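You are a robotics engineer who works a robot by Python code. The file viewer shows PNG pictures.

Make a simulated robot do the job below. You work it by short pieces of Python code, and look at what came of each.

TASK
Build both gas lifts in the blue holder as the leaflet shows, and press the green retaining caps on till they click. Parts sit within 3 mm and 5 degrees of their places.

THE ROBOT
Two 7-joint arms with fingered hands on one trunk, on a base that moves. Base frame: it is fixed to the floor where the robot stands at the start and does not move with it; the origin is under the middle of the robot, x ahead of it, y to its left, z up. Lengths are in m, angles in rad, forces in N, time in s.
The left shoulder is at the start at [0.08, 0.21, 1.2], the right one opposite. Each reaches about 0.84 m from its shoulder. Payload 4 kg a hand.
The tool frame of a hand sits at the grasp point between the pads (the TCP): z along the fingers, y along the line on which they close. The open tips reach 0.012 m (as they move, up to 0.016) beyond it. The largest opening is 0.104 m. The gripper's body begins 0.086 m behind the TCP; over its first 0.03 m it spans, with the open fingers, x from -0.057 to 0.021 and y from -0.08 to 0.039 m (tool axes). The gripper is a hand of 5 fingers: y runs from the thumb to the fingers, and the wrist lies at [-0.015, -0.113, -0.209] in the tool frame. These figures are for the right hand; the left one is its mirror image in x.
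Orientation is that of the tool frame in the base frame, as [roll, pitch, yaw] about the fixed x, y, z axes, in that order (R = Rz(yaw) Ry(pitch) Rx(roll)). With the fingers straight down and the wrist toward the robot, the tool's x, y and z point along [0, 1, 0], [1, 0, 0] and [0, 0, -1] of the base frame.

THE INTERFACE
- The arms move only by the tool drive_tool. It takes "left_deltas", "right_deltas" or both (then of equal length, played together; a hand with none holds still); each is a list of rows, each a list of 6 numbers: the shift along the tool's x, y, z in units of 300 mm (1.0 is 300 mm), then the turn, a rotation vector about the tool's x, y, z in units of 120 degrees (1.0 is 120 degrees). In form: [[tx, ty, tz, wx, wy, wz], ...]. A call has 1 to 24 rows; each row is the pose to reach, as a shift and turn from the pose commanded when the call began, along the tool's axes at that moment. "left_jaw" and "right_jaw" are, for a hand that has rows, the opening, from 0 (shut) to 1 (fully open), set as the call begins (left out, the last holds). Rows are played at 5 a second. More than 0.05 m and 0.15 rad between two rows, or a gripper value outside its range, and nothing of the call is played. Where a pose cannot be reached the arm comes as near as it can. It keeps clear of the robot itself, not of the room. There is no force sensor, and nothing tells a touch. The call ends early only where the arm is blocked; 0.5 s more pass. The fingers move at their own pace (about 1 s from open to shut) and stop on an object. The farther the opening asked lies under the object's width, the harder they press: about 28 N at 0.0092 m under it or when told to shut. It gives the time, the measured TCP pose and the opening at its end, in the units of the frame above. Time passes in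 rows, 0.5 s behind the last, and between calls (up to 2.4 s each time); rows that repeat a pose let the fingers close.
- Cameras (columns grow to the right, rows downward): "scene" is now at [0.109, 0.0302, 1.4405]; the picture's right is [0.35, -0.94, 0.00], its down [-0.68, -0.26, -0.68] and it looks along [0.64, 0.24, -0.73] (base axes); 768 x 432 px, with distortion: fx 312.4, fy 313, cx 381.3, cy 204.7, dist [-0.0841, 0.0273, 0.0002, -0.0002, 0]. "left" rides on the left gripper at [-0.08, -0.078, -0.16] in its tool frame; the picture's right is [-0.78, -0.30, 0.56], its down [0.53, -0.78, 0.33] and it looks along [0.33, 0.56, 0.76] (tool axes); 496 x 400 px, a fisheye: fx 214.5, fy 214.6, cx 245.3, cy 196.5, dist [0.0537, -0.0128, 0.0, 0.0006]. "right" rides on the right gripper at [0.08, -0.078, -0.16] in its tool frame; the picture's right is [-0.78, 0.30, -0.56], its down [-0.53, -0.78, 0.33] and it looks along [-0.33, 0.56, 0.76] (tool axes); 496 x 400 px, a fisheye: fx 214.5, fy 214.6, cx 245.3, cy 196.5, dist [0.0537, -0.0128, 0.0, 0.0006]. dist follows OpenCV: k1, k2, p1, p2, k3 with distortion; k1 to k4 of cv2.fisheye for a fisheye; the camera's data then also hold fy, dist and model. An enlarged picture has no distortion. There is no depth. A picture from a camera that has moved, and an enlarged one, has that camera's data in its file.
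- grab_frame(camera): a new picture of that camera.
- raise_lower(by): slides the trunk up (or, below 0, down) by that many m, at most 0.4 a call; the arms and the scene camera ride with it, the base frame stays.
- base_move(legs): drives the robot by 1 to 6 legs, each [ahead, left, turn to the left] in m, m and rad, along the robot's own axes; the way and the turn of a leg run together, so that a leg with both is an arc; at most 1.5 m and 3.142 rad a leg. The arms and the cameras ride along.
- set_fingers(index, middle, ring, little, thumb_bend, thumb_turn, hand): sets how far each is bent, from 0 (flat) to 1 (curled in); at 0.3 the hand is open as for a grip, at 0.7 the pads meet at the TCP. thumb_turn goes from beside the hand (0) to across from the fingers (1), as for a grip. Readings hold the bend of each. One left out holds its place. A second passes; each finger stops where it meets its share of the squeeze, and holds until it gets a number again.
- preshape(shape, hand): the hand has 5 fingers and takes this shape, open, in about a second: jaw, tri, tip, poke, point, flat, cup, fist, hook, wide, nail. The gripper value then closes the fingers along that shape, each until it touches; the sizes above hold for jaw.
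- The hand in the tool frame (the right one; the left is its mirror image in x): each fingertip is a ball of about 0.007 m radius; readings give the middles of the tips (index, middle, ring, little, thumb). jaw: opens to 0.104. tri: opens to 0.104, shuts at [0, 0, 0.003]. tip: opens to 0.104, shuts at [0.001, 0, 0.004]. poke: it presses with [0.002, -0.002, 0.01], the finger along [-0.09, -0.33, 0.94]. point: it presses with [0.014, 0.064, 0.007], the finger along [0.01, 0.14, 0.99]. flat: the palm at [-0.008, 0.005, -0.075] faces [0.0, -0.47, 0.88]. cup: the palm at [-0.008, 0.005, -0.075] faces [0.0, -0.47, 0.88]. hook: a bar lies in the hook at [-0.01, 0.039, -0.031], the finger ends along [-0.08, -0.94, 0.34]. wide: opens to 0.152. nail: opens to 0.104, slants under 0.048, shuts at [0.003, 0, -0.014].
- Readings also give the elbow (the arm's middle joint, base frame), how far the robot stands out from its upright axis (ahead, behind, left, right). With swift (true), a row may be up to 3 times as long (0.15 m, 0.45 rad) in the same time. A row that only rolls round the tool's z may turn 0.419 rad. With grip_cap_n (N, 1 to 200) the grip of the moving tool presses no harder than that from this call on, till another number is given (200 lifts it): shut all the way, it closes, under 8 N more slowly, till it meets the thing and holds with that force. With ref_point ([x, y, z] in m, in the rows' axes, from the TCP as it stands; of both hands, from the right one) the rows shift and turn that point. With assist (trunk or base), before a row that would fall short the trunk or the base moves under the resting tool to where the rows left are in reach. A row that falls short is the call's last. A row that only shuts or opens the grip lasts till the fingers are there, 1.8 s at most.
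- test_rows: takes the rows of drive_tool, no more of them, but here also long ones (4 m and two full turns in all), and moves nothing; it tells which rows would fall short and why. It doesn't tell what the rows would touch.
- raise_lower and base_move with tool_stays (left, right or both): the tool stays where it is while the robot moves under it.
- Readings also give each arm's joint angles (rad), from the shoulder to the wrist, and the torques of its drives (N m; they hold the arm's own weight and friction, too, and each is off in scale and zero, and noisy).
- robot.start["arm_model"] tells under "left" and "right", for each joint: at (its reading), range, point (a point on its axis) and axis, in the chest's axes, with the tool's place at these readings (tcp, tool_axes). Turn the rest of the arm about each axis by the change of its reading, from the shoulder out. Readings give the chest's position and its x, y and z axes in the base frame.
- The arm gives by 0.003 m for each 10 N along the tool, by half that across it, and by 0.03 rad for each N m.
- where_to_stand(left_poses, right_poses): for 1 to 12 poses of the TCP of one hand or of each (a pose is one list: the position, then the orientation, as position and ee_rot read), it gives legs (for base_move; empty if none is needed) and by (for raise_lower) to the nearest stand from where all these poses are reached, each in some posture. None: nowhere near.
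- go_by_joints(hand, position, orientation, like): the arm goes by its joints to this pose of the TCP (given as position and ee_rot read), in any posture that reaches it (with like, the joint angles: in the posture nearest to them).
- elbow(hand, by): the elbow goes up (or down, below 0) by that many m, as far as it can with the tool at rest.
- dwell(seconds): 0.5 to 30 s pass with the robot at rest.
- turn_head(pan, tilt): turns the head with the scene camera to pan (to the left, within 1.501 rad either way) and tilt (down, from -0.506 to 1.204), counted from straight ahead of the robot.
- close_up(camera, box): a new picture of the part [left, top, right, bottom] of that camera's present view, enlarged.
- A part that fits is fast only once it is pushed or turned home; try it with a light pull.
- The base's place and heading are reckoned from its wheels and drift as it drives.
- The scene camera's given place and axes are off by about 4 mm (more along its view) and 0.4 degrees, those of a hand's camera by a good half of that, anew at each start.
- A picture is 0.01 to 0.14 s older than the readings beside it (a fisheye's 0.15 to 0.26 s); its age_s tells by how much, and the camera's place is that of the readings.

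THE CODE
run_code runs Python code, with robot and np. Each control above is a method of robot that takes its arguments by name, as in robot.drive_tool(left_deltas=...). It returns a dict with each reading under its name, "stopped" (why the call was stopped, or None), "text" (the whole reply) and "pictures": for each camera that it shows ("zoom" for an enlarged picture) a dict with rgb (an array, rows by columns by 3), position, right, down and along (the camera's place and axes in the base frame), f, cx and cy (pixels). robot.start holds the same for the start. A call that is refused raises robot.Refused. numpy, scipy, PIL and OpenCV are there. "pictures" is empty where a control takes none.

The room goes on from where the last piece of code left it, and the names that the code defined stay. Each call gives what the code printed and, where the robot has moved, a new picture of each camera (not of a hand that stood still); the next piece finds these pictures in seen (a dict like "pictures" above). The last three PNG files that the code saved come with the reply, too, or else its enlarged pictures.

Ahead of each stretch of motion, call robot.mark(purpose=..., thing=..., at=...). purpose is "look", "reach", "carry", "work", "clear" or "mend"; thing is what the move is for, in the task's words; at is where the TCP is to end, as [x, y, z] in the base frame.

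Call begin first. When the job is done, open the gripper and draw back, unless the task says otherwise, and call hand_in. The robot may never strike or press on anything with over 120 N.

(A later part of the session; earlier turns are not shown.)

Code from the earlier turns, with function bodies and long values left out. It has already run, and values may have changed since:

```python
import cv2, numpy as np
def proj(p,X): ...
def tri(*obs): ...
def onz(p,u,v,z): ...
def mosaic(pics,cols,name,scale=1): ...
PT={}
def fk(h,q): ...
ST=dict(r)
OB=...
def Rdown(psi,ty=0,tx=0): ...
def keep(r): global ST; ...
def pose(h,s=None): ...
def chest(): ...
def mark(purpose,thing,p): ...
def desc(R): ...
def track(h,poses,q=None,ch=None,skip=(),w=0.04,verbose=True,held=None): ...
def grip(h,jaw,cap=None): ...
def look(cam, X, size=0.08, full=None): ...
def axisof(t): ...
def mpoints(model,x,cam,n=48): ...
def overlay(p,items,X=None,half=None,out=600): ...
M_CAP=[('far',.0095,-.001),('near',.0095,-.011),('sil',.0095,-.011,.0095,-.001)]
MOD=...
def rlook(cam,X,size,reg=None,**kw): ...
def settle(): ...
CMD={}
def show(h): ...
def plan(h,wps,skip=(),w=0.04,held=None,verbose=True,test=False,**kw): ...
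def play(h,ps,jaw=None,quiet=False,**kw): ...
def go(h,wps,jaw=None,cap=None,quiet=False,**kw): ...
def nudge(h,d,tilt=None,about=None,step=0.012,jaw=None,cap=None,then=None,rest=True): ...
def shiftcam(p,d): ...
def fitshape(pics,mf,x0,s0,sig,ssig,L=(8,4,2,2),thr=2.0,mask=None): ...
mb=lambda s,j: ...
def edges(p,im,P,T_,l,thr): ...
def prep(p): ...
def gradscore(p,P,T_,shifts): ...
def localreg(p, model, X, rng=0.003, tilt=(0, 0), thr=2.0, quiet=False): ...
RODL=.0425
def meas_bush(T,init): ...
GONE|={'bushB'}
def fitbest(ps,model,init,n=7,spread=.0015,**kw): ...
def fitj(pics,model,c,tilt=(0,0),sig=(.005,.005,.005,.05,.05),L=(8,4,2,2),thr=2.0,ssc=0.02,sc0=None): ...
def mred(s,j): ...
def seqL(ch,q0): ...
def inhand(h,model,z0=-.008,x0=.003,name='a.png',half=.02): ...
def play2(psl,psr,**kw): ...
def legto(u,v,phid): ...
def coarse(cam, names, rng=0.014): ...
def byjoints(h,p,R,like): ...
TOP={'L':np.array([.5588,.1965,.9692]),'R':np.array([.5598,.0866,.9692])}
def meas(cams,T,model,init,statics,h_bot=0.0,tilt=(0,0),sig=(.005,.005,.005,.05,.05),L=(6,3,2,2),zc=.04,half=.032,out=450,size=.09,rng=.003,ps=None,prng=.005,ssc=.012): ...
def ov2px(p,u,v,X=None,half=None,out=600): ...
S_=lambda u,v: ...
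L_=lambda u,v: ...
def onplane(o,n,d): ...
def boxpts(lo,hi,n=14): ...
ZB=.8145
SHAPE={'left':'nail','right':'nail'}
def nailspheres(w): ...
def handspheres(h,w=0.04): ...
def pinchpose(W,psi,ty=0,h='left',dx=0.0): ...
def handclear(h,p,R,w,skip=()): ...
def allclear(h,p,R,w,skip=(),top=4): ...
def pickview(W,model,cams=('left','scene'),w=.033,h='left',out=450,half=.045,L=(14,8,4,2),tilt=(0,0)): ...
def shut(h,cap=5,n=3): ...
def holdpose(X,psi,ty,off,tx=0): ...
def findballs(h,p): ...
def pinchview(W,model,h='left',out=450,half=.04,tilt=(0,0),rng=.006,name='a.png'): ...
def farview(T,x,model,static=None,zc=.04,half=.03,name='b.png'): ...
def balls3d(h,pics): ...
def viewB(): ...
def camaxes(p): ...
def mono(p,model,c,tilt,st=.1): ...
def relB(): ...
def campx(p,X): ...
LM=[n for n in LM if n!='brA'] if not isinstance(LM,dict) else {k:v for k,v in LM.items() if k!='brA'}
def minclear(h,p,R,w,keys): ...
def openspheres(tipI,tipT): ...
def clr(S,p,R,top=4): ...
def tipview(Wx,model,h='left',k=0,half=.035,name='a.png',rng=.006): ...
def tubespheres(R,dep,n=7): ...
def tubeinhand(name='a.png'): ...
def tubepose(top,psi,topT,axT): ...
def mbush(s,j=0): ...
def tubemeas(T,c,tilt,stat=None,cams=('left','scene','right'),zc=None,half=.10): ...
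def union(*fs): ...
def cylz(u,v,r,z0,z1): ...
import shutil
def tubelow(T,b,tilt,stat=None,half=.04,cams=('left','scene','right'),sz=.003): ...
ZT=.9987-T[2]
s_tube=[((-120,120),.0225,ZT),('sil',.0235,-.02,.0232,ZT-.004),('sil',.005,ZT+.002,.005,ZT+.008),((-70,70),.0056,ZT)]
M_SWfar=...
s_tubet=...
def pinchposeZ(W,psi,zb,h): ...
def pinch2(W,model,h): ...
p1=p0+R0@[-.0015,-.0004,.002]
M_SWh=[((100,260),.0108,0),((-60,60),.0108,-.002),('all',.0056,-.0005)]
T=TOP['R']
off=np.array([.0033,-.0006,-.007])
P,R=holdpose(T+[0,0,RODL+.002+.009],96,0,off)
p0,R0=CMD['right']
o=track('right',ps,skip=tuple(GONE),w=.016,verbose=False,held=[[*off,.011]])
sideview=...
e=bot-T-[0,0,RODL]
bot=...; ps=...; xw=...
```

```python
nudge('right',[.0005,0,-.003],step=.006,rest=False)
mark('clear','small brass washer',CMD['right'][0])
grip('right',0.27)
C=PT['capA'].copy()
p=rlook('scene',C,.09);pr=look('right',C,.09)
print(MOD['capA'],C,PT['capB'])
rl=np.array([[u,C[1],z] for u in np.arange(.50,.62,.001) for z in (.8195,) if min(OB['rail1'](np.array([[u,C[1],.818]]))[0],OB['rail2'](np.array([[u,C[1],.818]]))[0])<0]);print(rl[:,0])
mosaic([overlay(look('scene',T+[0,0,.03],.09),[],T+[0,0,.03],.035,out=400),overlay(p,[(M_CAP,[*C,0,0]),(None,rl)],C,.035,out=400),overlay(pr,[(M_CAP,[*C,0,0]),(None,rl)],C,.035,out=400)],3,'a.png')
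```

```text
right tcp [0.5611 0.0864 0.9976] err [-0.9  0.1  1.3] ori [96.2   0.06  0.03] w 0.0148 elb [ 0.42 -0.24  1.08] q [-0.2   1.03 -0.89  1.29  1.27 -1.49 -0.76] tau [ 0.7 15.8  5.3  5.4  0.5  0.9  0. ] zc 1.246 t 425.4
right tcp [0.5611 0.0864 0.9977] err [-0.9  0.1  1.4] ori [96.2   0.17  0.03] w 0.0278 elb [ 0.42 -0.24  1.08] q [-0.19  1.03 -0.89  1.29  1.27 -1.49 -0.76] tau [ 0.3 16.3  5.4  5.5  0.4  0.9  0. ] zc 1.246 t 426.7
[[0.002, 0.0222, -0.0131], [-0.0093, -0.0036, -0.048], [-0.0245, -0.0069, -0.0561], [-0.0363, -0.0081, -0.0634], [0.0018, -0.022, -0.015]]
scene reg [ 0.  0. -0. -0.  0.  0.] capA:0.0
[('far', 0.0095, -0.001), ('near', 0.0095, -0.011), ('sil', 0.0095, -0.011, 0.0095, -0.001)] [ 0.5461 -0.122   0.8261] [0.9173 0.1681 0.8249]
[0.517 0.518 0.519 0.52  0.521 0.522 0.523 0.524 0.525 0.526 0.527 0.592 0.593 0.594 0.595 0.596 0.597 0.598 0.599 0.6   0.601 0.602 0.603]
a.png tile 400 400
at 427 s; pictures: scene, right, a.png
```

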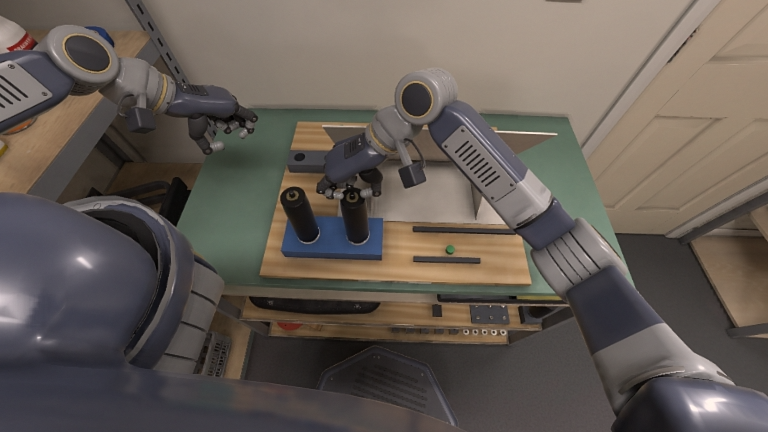

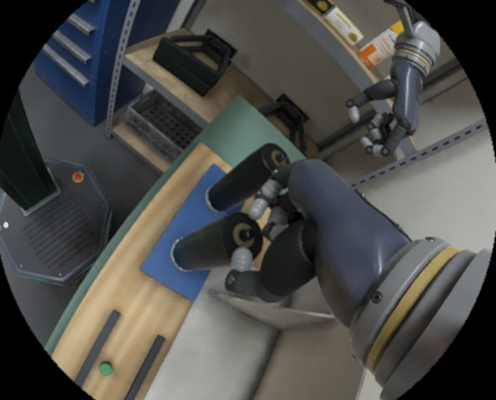

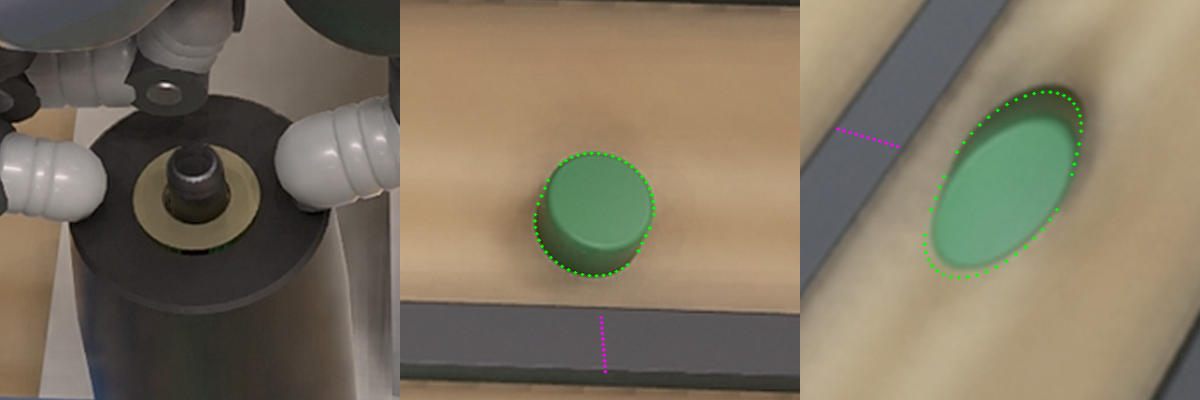

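```python
RC=Rdown(78);PC=np.array([C[0],C[1],ZB+.011])
p0,R0=CMD['right']
ps=plan('right',[(p0*[1,1,0]+[0,0,1.045],None),(np.array([.55,-.02,1.035]),Rdown(86))],w=.028)
mark('clear','small brass washer',ps[-1][0]);play('right',ps)
mark('reach','green cap',PC)
keep(robot.preshape(shape='tri',hand='right'));SHAPE['right']='tri'
ps=plan('right',[(PC+[0,.02,.12],RC),(PC+[0,0,.06],RC),(PC+[0,0,.028],RC)],w=.04,test=True)
o=track('right',ps,skip=tuple(GONE),w=.04,verbose=False)
if min(k[2][0] for k in o)>.007 and min(k[1][0] for k in o)>.03 and max(k[0] for k in o)<.002:
    play('right',ps,jaw=.30);settle();show('right');print(ST['right_fingertips'])
    def triview(W,model,h,cams=None,half=.035,rng=.005,name='a.png'):
        tp,tR=pose(h);F=np.array(ST[h+'_fingertips'])@tR.T+tp;mid=(F[0]+F[1])/4+F[4]/2;ims=[];out=[]
        for cn in (cams or (h,'scene')):
            p=look(cn,(W+mid)/2,.10);q=localreg(p,model,W,rng=rng,quiet=True);X=onz(p,*proj(q,W)[0],W[2]);pts=[]
            for c_,r in zip(F[[0,1,4]],(.0072,.0072,.0081)):
                v=c_-p['position'];v/=np.linalg.norm(v);f=tR[:,2]-v*(v@tR[:,2]);f/=np.linalg.norm(f);g=np.cross(v,f);t=np.radians(np.linspace(-100,100,18))[:,None];pts.append(c_+r*(np.cos(t)*f+np.sin(t)*g))
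            print(cn,'part - tips middle',np.round((X-mid)*1000,1),'tool',np.round(tR.T@(X-mid)*1000,1));out.append(X)
            ims.append(overlay(p,[(model,[*X,0,0]),(None,np.concatenate(pts))],(W+mid)/2,half,out=450))
        mosaic(ims,len(ims),name);return out[0]-mid,out[0]
    d,X=triview(C,M_CAP,'right')
```

```text
rows 6 maxerr 0.0000 arm 0.101 screen hand 0.013 liftR held 9.000 None end q [ 0.1   0.98 -0.85  1.57  1.28 -1.65 -0.63] elbow [ 0.384 -0.306  1.068]
right tcp [ 0.5494 -0.0195  1.0357] err [-0.6  0.5  0.7] ori [86.17  0.23 -0.26] w 0.0283 elb [ 0.38 -0.3   1.06] q [ 0.09  0.96 -0.82  1.58  1.27 -1.67 -0.63] tau [-0.  14.9  4.7  4.2  0.4  0.9  0. ] zc 1.246 t 428.5
rows 7 maxerr 0.0000 arm 0.060 screen hand 0.025 rail2 held 9.000 None end q [ 0.48  0.53 -0.97  1.48  1.02 -1.48 -1.09] elbow [ 0.258 -0.312  0.982]
every row is in reach
right tcp [ 0.5465 -0.1216  0.8538] err [0.4 0.4 0.3] ori [77.86  0.06 -0.03] w 0.032 elb [ 0.25 -0.31  0.98] q [ 0.49  0.53 -0.97  1.5   1.02 -1.49 -1.08] tau [ 0.7 11.2  3.7  7.4  0.8  0.5  0. ] zc 1.245 t 432.3
right tcp [ 0.5465 -0.1218  0.8539] err [0.4 0.2 0.4] ori [77.86  0.06 -0.03] w 0.0324 elb [ 0.26 -0.31  0.98] q [ 0.49  0.53 -0.97  1.5   1.02 -1.5  -1.08] tau [ 0.3 10.8  3.5  7.3  0.7  0.6  0. ] zc 1.245 t 432.8
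[[0.0084, 0.0226, 0.0035], [-0.0086, 0.0232, 0.0041], [-0.0248, -0.0065, -0.0565], [-0.0356, -0.0079, -0.0621], [-0.0001, -0.0239, 0.0032]]
right part - tips middle [  0.4   0.2 -24.3] tool [-0.4  0.2 24.3]
scene part - tips middle [ -0.4   0.3 -24.3] tool [ 0.4  0.2 24.3]
a.png tile 450 450
at 433 s; pictures: scene, right, a.png
```

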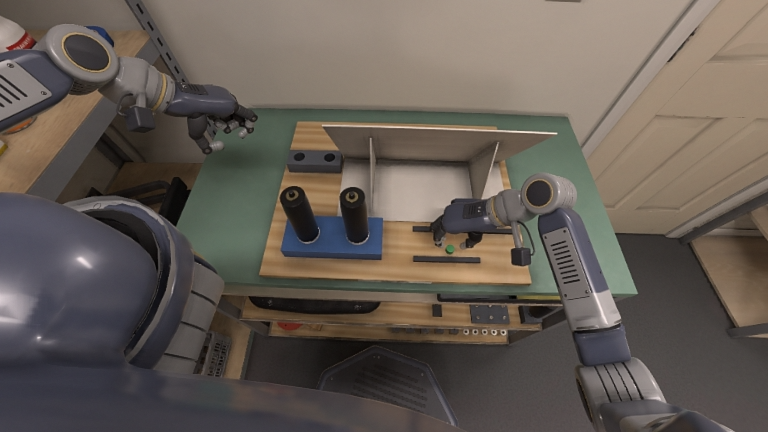

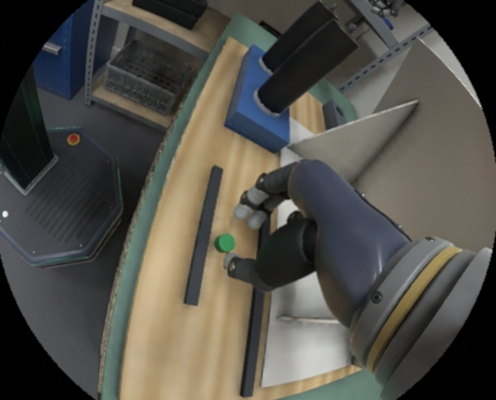

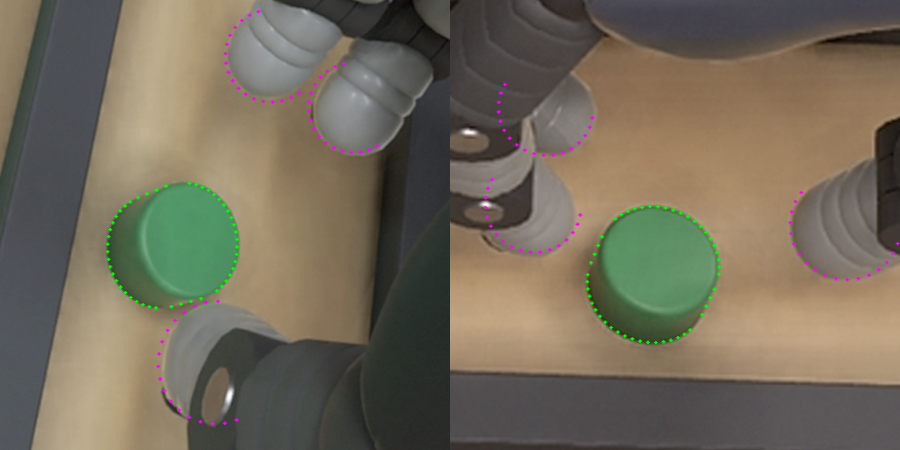

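```python
nudge('right',[0,0,-.0292],step=.010)
d,X=triview(C,M_CAP,'right',rng=.003)
```

```text
right tcp [ 0.5465 -0.1219  0.8262] err [0.4 0.1 1.9] ori [77.86  0.06  0.03] w 0.0326 elb [ 0.25 -0.31  0.98] q [ 0.49  0.5  -0.98  1.44  1.   -1.44 -1.14] tau [ 0.2 10.   2.7  6.1  0.4  0.8 -0.1] zc 1.244 t 434.4
right part - tips middle [0.3 2.  3.4] tool [ 0.1  2.  -3.4]
scene part - tips middle [-0.4  0.3  3.4] tool [ 0.4  0.2 -3.4]
a.png tile 450 450
at 434 s; pictures: scene, right, a.png
```

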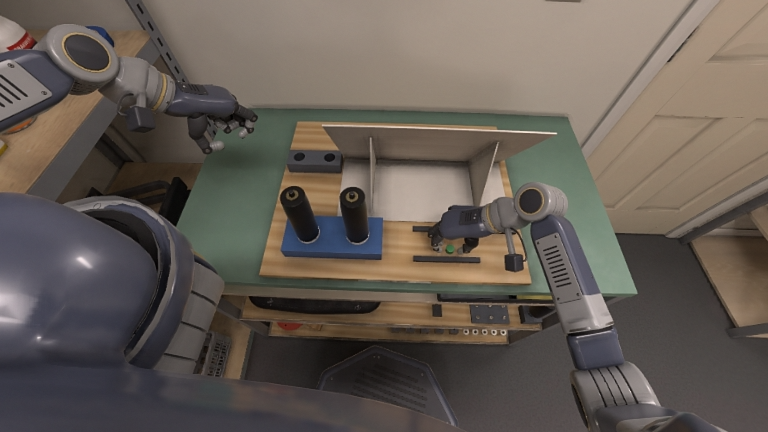

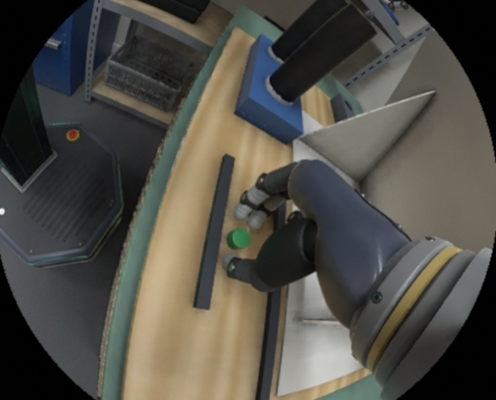

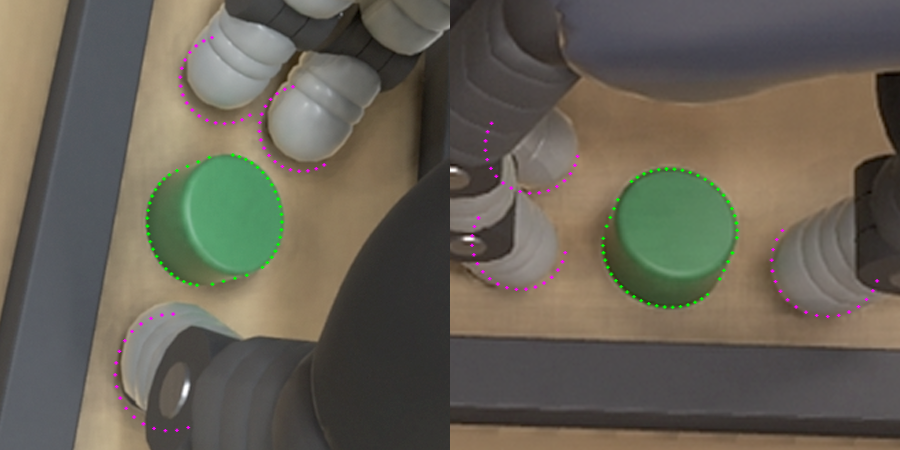

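```python
p0,R0=CMD['right'];p1=p0+[0,.0005,0]
play('right',[(p1,R0)]*5,jaw=0.0,grip_cap_n=10);print(np.array(ST['right_fingertips'])[[0,1,4]].ravel())
if 0.008<ST['right_grip_width']<0.022:
    mark('carry','green cap',p1+[0,0,.03])
    go('right',[(p1+[0,0,.03],None)],step=.01)
    settle();show('right');print(np.array(ST['right_fingertips'])[[0,1,4]].ravel())
    tp,tR=pose('right');c=tp+tR@[0,0,.0005]
    mosaic([overlay(look(cn,c,.07),[(M_CAP,[*c,0,0])],c-[0,0,.004],.025,out=450) for cn in ('right','scene')],2,'a.png')
```

```text
right tcp [ 0.5467 -0.1221  0.8264] err [ 0.6 -0.6  2.1] ori [77.86  0.    0.32] w 0.0068 elb [ 0.25 -0.31  0.98] q [ 0.48  0.5  -0.98  1.44  1.   -1.44 -1.14] tau [-0.5  7.9  1.6  5.3  0.5  0.9 -0.1] zc 1.244 t 435.9
[ 0.0091  0.008   0.004  -0.0091  0.0071  0.0036  0.0005 -0.0214  0.0039]
at 436 s; pictures: scene, right
```

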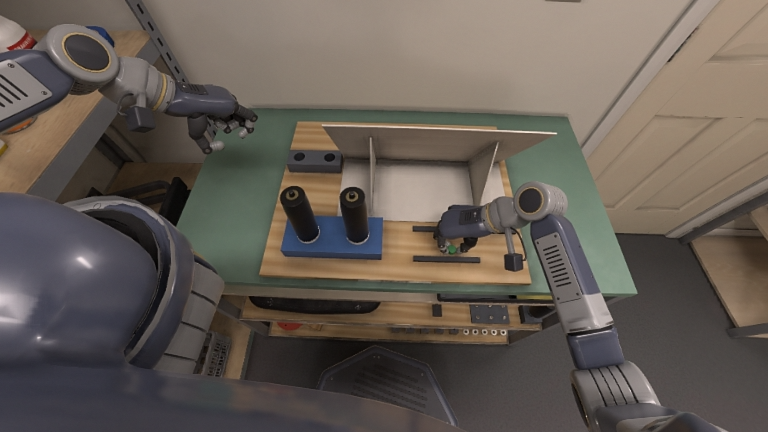

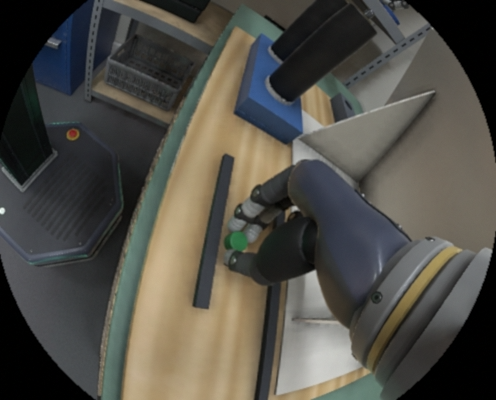

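```python
mark('carry','green cap',p1+[0,0,.03])
go('right',[(p1+[0,0,.03],None)],step=.008)
settle();show('right');F=np.array(ST['right_fingertips']);print(F[[0,1,4]].ravel())
tp,tR=pose('right');c=tp+tR@[0,F[4,1]+.0165,.0005]
mosaic([overlay(look(cn,c,.07),[(M_CAP,[*c,0,0])],c-[0,0,.004],.025,out=450) for cn in ('right','scene')],2,'a.png')
```

```text
right tcp [ 0.5461 -0.1205  0.855 ] err [-0.   1.   0.7] ori [77.75  0.17  0.09] w 0.0072 elb [ 0.26 -0.31  0.98] q [ 0.49  0.54 -0.99  1.5   1.03 -1.48 -1.07] tau [ 0.4 11.2  3.6  7.2  0.8  0.6  0. ] zc 1.244 t 437.5
right tcp [ 0.5461 -0.1206  0.8549] err [-0.1  0.9  0.6] ori [77.75  0.17  0.09] w 0.0071 elb [ 0.26 -0.31  0.98] q [ 0.49  0.54 -0.99  1.5   1.03 -1.48 -1.07] tau [ 0.5 10.6  3.3  7.1  0.7  0.6  0. ] zc 1.244 t 438.0
[ 0.0079  0.0092  0.0036 -0.009   0.0067  0.0034 -0.0003 -0.0167  0.0024]
a.png tile 450 450
at 438 s; pictures: scene, right, a.png
```

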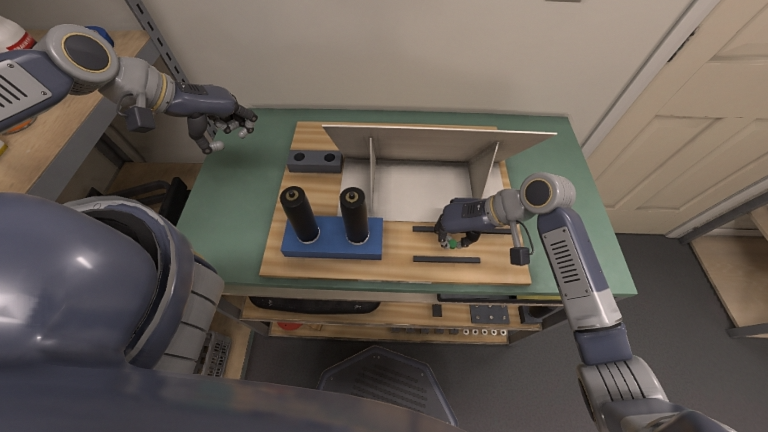

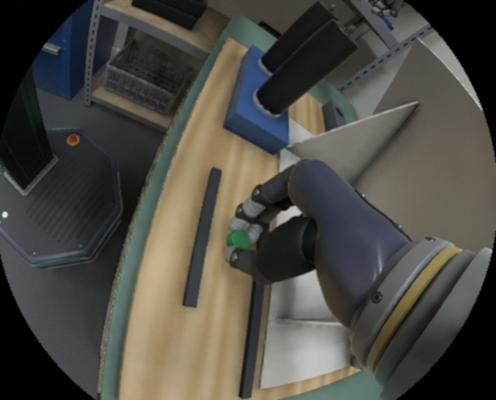

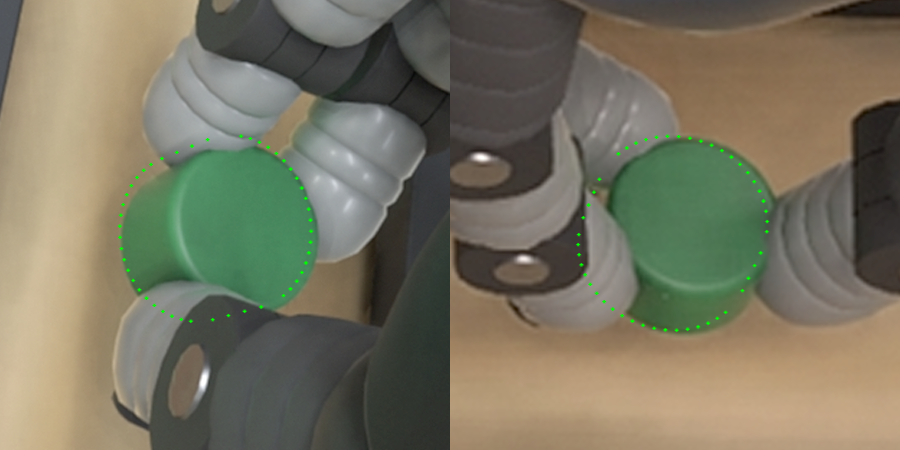

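```python
LM.remove('capA')
M_CAPh=[((100,260),.0093,-.0006),((-70,70),.0088,-.0002),((-40,40),.0095,-.011)]
def capinhand(h,c,tilt=(0,0),half=.02,name='a.png'):
    pics=[look(cn,c,.07) for cn in (h,'scene')];ob=[]
    for p in pics:
        q=localreg(p,M_CAPh,c,rng=.004,tilt=tilt,quiet=True);ob.append((p,*proj(q,c)[0]))
    c2,e=tri(*ob);pics=[localreg(p,M_CAPh,c2,rng=.002,tilt=tilt,quiet=True) for p in pics]
    x,s,P=fitj(pics,M_CAPh,c2,tilt=tilt,sig=(.003,.003,.003,.2,.2),L=(6,3,2,2),ssc=.01)
    tp,tR=pose(h);print('gap',np.round(e*1000,1),'top in tool',np.round(tR.T@(x[:3]-tp)*1000,1),'axis in tool',np.round(tR.T@axisof(x[3:5]),3),'tilt',np.round(np.degrees(x[3:5]),1),np.round(s,2))
    mosaic([overlay(p,[(None,Pj)],c-[0,0,.004],half,out=400) for p,Pj in zip(pics,P)],2,name);return tR.T@(x[:3]-tp),tR.T@axisof(x[3:5])
topC,axC=capinhand('right',tp+tR@[0,-.002,0],name='b.png')
T=TOP['R']
if np.linalg.norm(topC)<.008 and axC[2]<-.97:
    ax=axC*.6+np.array([0,0,-.4]);ax/=np.linalg.norm(ax)
    P,R=tubepose(T+[0,0,RODL+.011+.009],96,topC,ax);print(P,desc(R))
    p0,R0=CMD['right']
    ps=plan('right',[(p0+[0,.01,.08],None),(np.array([.548,-.03,1.045]),R),(P+[0,-.01,.028],R),(P,R)],w=.015,held=[[0,0,.005,.011]],test=True,step=.04)
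    o=track('right',ps,skip=tuple(GONE),w=.015,verbose=False);print([('%.3f'%k[2][0],k[2][1]) for k in o])
    if min(k[2][0] for k in o)>.005 and min(k[1][0] for k in o)>.03 and max(k[0] for k in o)<.002:
        mark('carry','green cap',P)
        play('right',ps);settle();show('right');print(np.array(ST['right_fingertips'])[[0,1,4]].ravel())
        tp,tR=pose('right');a=tR@axC
        s_cap=[((-120,120),.0225,ZT),('sil',.0235,-.02,.0232,ZT-.004),((-80,80),.0108,ZT+.002),((-70,70),.0056,ZT+.002)]
        xw,bot,ps=meas(['right','scene'],T,M_CAPh,tp+tR@topC,[s_cap,s_cap],.011,tilt=a[:2]/a[2],sig=(.005,.005,.005,.15,.15),prng=.003,zc=.045)
```

```text
gap [0.5 0.5] top in tool [ 0.9 -1.2 -1.5] axis in tool [ 0.052  0.096 -0.994] tilt [-1.5  6.1] [2.38 2.78]
b.png tile 400 400
[0.5605 0.088  1.0302] [95.95  1.78 -3.32]
rows 11 maxerr 0.0000 arm 0.060 screen hand 0.009 liftR held 0.002 liftR end q [-0.2   1.09 -0.84  1.26  1.35 -1.53 -0.74] elbow [ 0.423 -0.239  1.093]
every row is in reach
[('0.044', 'rail2'), ('0.067', 'screen'), ('0.056', 'screen'), ('0.049', 'screen'), ('0.052', 'screen'), ('0.055', 'screen'), ('0.055', 'screen'), ('0.044', 'liftR'), ('0.036', 'liftR'), ('0.020', 'liftR'), ('0.009', 'liftR')]
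right tcp [0.5608 0.088  1.0322] err [0.3 0.  2. ] ori [95.98  1.89 -3.18] w 0.008 elb [ 0.42 -0.23  1.09] q [-0.21  1.08 -0.82  1.28  1.33 -1.54 -0.74] tau [ 0.8 16.2  5.3  5.5  0.5  1.   0. ] zc 1.243 t 440.5
right tcp [0.5609 0.088  1.0323] err [0.4 0.  2.1] ori [95.98  1.89 -3.18] w 0.008 elb [ 0.42 -0.23  1.09] q [-0.2   1.08 -0.82  1.28  1.33 -1.54 -0.74] tau [ 0.3 16.2  5.3  5.4  0.6  0.9  0. ] zc 1.243 t 441.0
[ 0.0079  0.0092  0.0036 -0.0095  0.0071  0.0043 -0.0003 -0.0156  0.0026]
local right [-0.6 -0.1 -0.2] q 0.65
local scene [-0.3  0.5 -0.1] q 0.63
ray gap [0.05 0.05] fit [0.5606 0.0865 1.0326] tilt [-2.3  0.3] scale [0.02  0.019] score [2.74 2.74] | bottom - rod tip (mm) [ 1.24 -0.14  9.9 ]
a.png tile 450 450
at 441 s; pictures: scene, right, b.png, a.png
```

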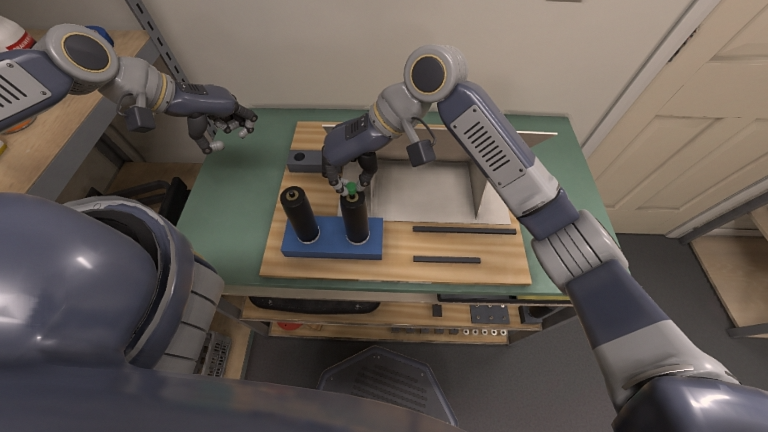

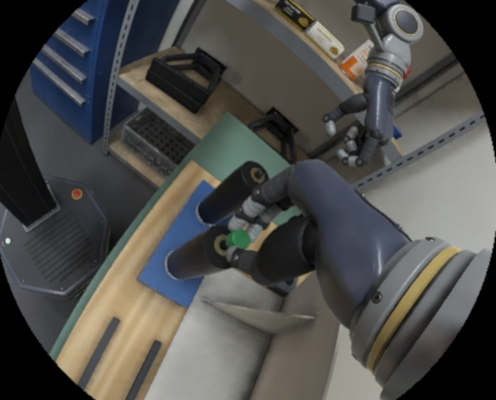

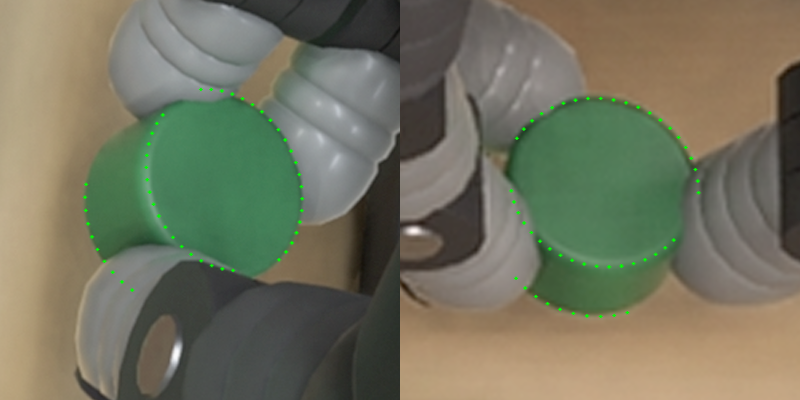

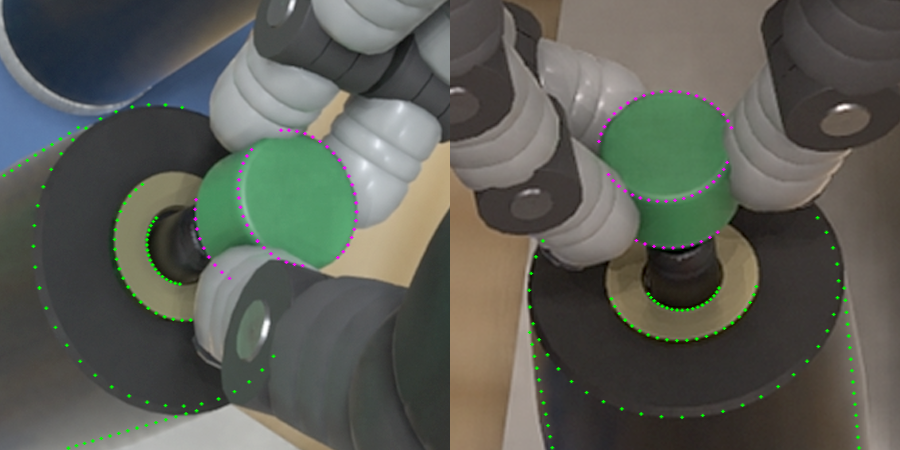

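```python
nudge('right',[-.0010,0,-.0065],tilt=xw[3:5]*.7,about=bot)
xw,bot,ps=meas(['right','scene'],T,M_CAPh,xw[:3]+[-.0007,0,-.007],[s_cap,s_cap],.011,tilt=xw[3:5]*.3,sig=(.005,.005,.005,.15,.15),prng=.0025,zc=.043)
pf=sideview('left',T,xw,M_CAPh,s_cap)
```

```text
right tcp [0.5598 0.0884 1.0251] err [0.1 0.5 1.4] ori [95.92  3.33 -3.69] w 0.0084 elb [ 0.42 -0.24  1.09] q [-0.2   1.08 -0.84  1.26  1.36 -1.53 -0.74] tau [ 0.4 16.6  5.5  5.4  0.6  0.9  0. ] zc 1.245 t 442.2
local right [ 0.  -0.1 -0.1] q 0.53
local scene [-0.3  0.4 -0.1] q 0.63
ray gap [0.09 0.09] fit [0.5594 0.0875 1.026 ] tilt [ 2.  -0.1] scale [0.02 0.02] score [2.7  2.72] | bottom - rod tip (mm) [-0.76  0.92  3.32]
a.png tile 450 450
local left [ 0.4  0.9 -0.8] q 0.65
b.png tile 400 400
at 442 s; pictures: scene, right, a.png, b.png
```

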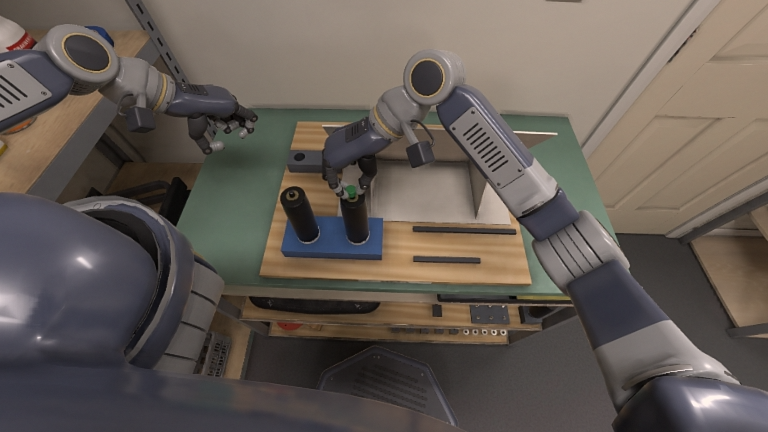

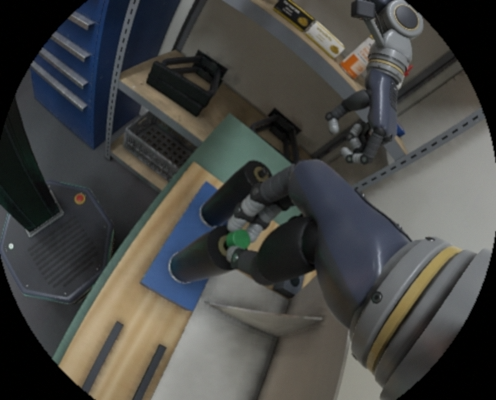

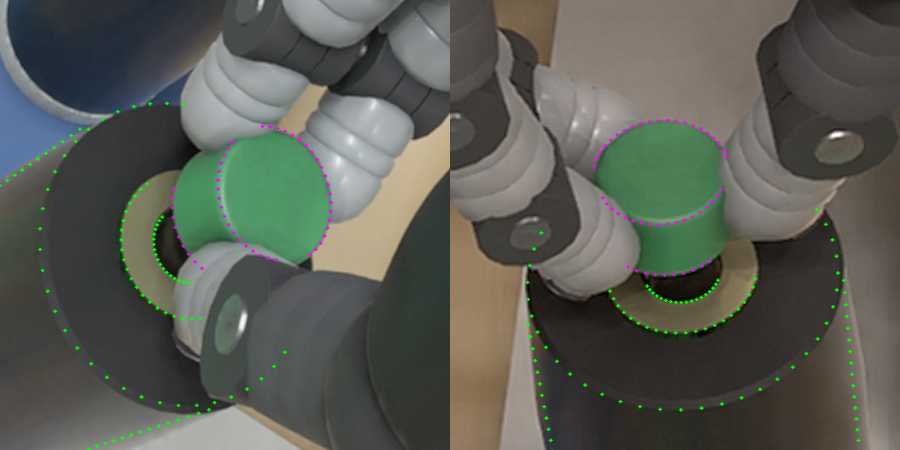

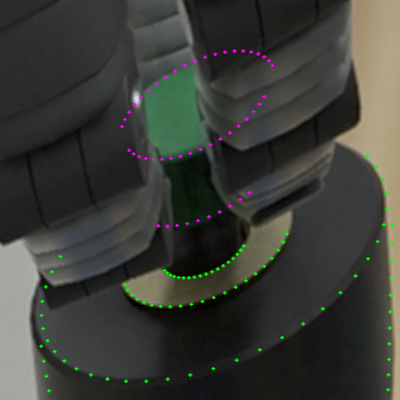

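```python
mark('work','green cap',CMD['right'][0]+[0,0,-.015])
nudge('right',[.0004,-.0008,-.0015],then=[0,0,-.0075],step=.003)
s_cap2=[((-120,120),.0225,ZT),('sil',.0235,-.02,.0232,ZT-.004),((-45,45),.0108,ZT+.002)]
xw,bot,ps=meas(['right','scene'],T,M_CAPh,xw[:3]+[.0004,-.0008,-.007],[s_cap2,s_cap2],.011,tilt=(0,0),sig=(.005,.005,.005,.15,.15),prng=.003,zc=.04)
pf=sideview('left',T,xw,M_CAPh,s_cap2);print(np.array(ST['right_fingertips'])[[0,1,4]].ravel())
```

```text
right tcp [0.561  0.0872 1.0141] err [ 0.9  0.1 -0.6] ori [95.92  3.33 -3.69] w 0.0048 elb [ 0.42 -0.24  1.09] q [-0.19  1.05 -0.85  1.25  1.35 -1.52 -0.76] tau [ 0.4 16.6  5.3  5.5  0.6  0.9  0. ] zc 1.245 t 444.3
local right [-0.8  0.2 -0.1] q 0.50
local scene [-0.3  0.4 -0.1] q 0.42
ray gap [0.06 0.06] fit [0.5605 0.0862 1.0171] tilt [ 2.8 -1.1] scale [0.017 0.023] score [1.73 1.96] | bottom - rod tip (mm) [ 0.19 -0.17 -5.56]
a.png tile 450 450
local left [ 0.2  0.8 -0.7] q 0.54
b.png tile 400 400
[ 0.008   0.0058  0.0032 -0.0093  0.0052  0.0033  0.0012 -0.0125  0.0032]
at 444 s; pictures: scene, right, a.png, b.png
```

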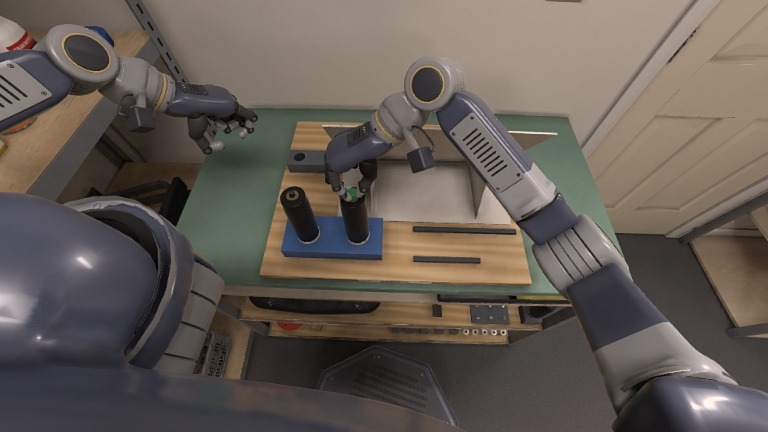

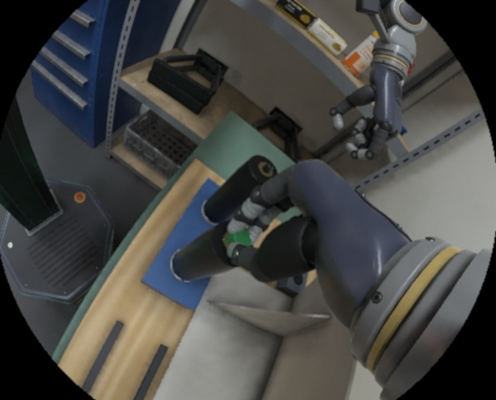

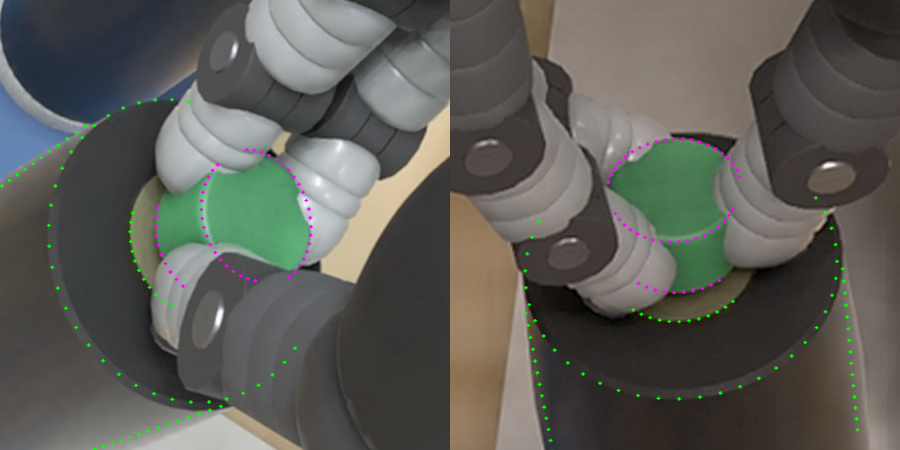

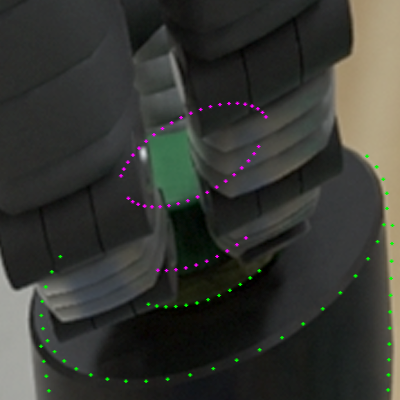

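```python
mark('work','green cap',CMD['right'][0]+[0,0,.006])
grip('right',.27)
p0,R0=CMD['right'];R1=Rdown(96);p1=np.array([T[0]+.0005,T[1]+.0005,1.036])
go('right',[(p1,R1)],step=.012,quiet=True)
play('right',[(p1,R1)]*3,jaw=0.0,grip_cap_n=30);settle();show('right');print(np.array(ST['right_fingertips'])[[0,1,4]])
M_CAPr=[((100,260),.0095,-.0006),((-70,70),.009,-.0002),((-70,70),.0097,-.0112),('sil',.0096,-.010,.0096,-.002)]
xc,bot,ps=meas(['right','scene'],T,M_CAPr,xw[:3],[s_cap2,s_cap2],.0112,tilt=(0,0),sig=(.005,.005,.005,.1,.1),prng=.004,zc=.042)
pf=sideview('left',T,xc,M_CAPr,s_cap2)
```

```text
right tcp [0.5611 0.0872 1.0142] err [ 1.   0.  -0.5] ori [95.92  3.33 -3.69] w 0.0267 elb [ 0.42 -0.24  1.09] q [-0.19  1.05 -0.85  1.25  1.35 -1.52 -0.76] tau [ 0.3 16.3  5.4  5.4  0.6  0.9  0. ] zc 1.245 t 446.0
[[0.0094, 0.0209, 0.0047], [-0.0093, 0.0207, 0.0045], [-0.0254, -0.0059, -0.0563], [-0.0358, -0.0084, -0.0632], [-0.0002, -0.0214, 0.0027]]
right tcp [0.5613 0.0882 1.0365] err [1.  1.1 0.5] ori [95.97  0.17  0.09] w 0.0 elb [ 0.43 -0.24  1.1 ] q [-0.21  1.12 -0.86  1.29  1.31 -1.55 -0.7 ] tau [ 0.4 16.5  5.5  5.   0.5  0.9  0. ] zc 1.245 t 448.9
right tcp [0.5613 0.0882 1.0365] err [1.  1.1 0.5] ori [95.97  0.17  0.09] w 0.0 elb [ 0.43 -0.24  1.1 ] q [-0.21  1.12 -0.86  1.29  1.31 -1.55 -0.7 ] tau [ 0.2 16.5  5.6  5.   0.5  0.9  0. ] zc 1.245 t 449.4
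[[ 0.01    0.0025  0.0044]
 [-0.0087 -0.0027  0.0013]
 [ 0.0015  0.0013  0.0016]]
local right [-1.   0.1 -0.3] q 0.45
local scene [-0.5  0.5 -0.2] q 0.46
ray gap [0.2 0.2] fit [0.5597 0.0865 1.0163] tilt [-1.4  0.8] scale [-0.001  0.004] score [1.97 2.19] | bottom - rod tip (mm) [ 0.17 -0.29 -6.58]
a.png tile 450 450
local left [ 0.3  1.  -0.9] q 0.46
b.png tile 400 400
at 450 s; pictures: scene, right, a.png, b.png
```

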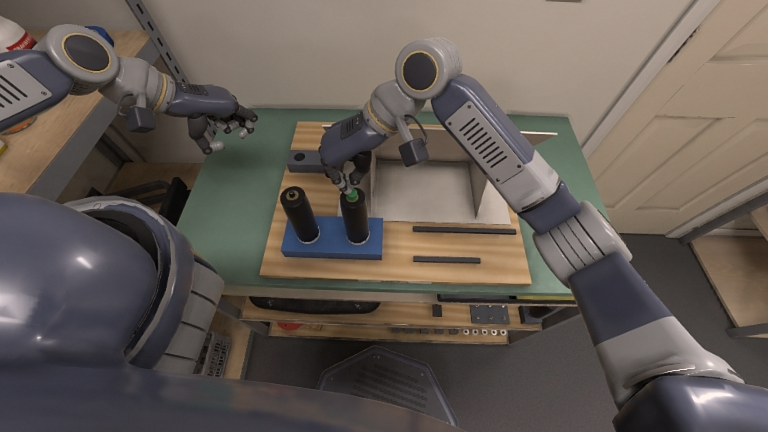

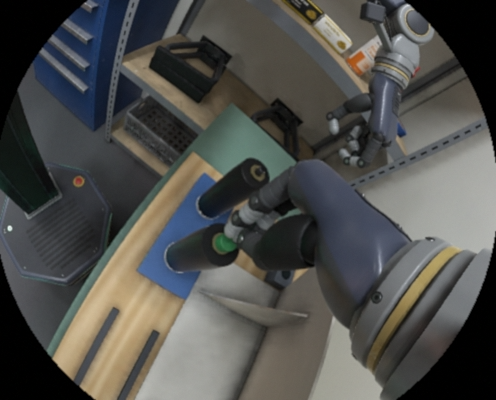

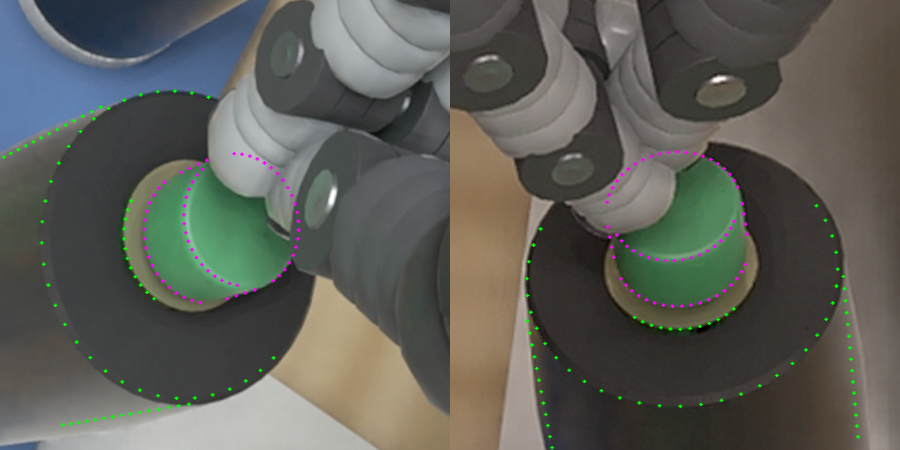

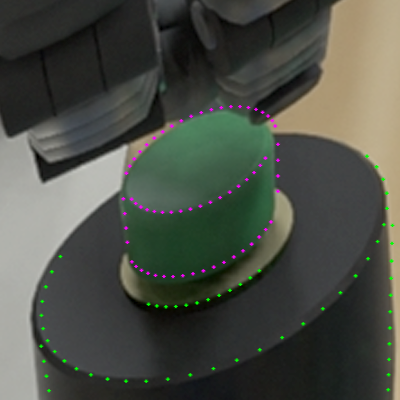

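```python
def force(h,tau0):
    c,Rc=chest();q=np.array(ST[h+'_joint angles']);pc,Rr,pts,axs=fk(h,q);J=np.cross(axs,pc-pts)
    dt=np.array(ST[h+'_joint torques'])-tau0;F=-Rc@np.linalg.lstsq(J[:6],dt[:6],rcond=None)[0];return F
tauR=np.array([.3,16.5,5.55,5.0,.5,.9,0])
F=np.array(ST['right_fingertips']);tp,tR=pose('right')
ctr=tp+tR@np.array([.0042,.0016,0]);d=(np.array([*xc[:2],0])-ctr)*[1,1,0];print(d)
p0,R0=CMD['right']
mark('work','green cap',p0+d+[0,0,-.02])
nudge('right',d+[0,0,-.004],then=[0,0,-.013],step=.004)
print('force on hand',np.round(force('right',tauR),1),np.array(ST['right_fingertips'])[[0,1,4]].ravel())
M_CAPl=[((-70,70),.0097,-.0112),((-50,50),.009,-.0002)]
def capz(T,h,z0,cams=None,name='a.png'):
    ims=[];zs=[]
    for cn in (cams or (h,'scene','left' if h=='right' else 'right')):
        p=localreg(look(cn,T+[0,0,.04],.09),s_cap2,T,rng=.003,quiet=True)
        Z=np.arange(1.008,1.0205,.0002);sc=[gradscore(p,*mpoints(M_CAPl,np.array([T[0],T[1],z,0,0]),p['position']),np.zeros((1,2)))[0] for z in Z]
        z=Z[int(np.argmax(sc))];zs.append(z);ims.append(overlay(p,[(s_cap2,[*T,0,0]),(M_CAPl,[T[0],T[1],z,0,0])],T+[0,0,.038],.025,out=400))
    print('cap top z',np.round(zs,4));mosaic(ims,len(ims),name);return zs
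capz(T,'right',1.014)
```

```text
[ 0.0027 -0.0029 -0.    ]
right tcp [0.5637 0.0845 1.0239] err [0.6 0.2 4.9] ori [96.02 -0.   -0.21] w 0.0 elb [ 0.42 -0.24  1.1 ] q [-0.2   1.09 -0.87  1.29  1.3  -1.53 -0.73] tau [ 1.  13.1  2.   2.6 -0.7 -0.2 -0.2] zc 1.246 t 451.7
force on hand [-0.6  1.6 10.9] [ 0.0072 -0.0042  0.0008 -0.0098 -0.0089 -0.0031  0.0006  0.0097 -0.0046]
cap top z [1.0148 1.0158 1.0146]
a.png tile 400 400
at 452 s; pictures: scene, right, a.png
```

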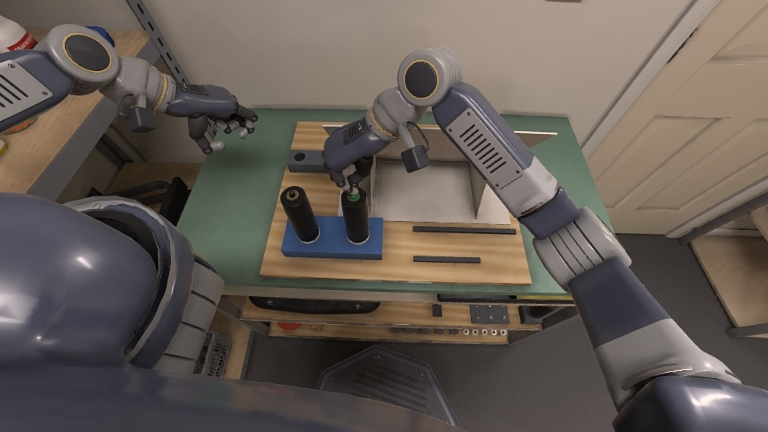

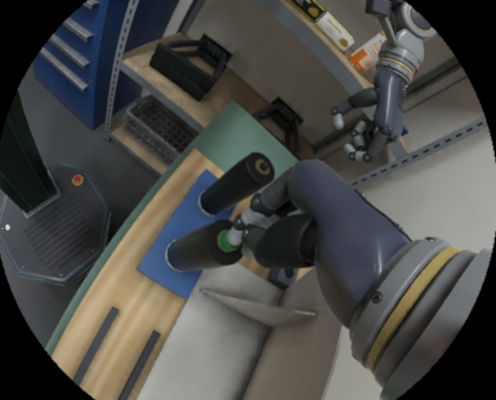

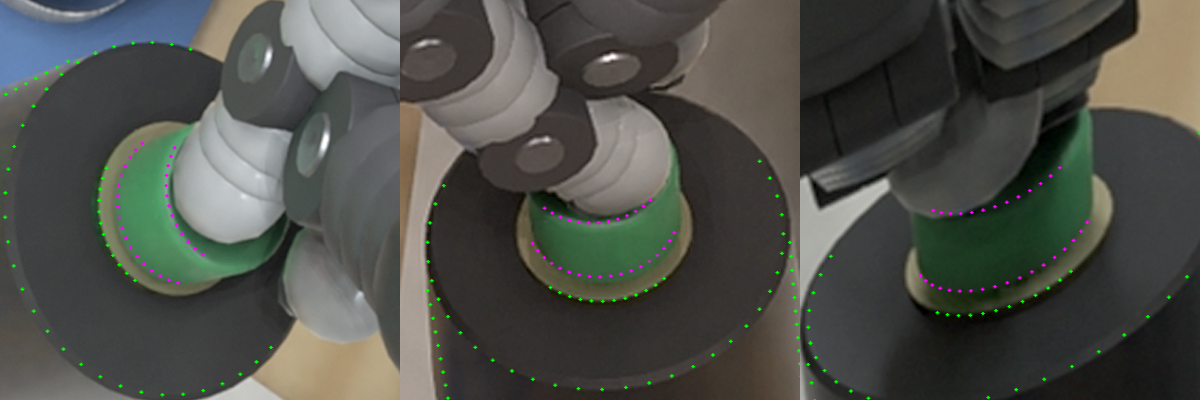

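```python
nudge('right',[0,0,-.006],step=.003)
print('force on hand',np.round(force('right',tauR),1),np.array(ST['right_fingertips'])[[0,1,4]].ravel())
capz(T,'right',1.014)
```

```text
right tcp [0.5629 0.0856 1.0222] err [-0.2  1.3  9.2] ori [95.97 -0.11 -0.38] w 0.0 elb [ 0.42 -0.24  1.09] q [-0.2   1.09 -0.87  1.29  1.3  -1.52 -0.73] tau [ 1.5  8.4 -1.8  0.3 -1.7 -1.5 -0.3] zc 1.245 t 453.0
force on hand [ 0.3  3.3 23.2] [ 0.0069 -0.0059 -0.0004 -0.0098 -0.0089 -0.0031  0.0006  0.0097 -0.0046]
cap top z [1.0148 1.016  1.0104]
a.png tile 400 400
at 453 s; pictures: scene, a.png
```

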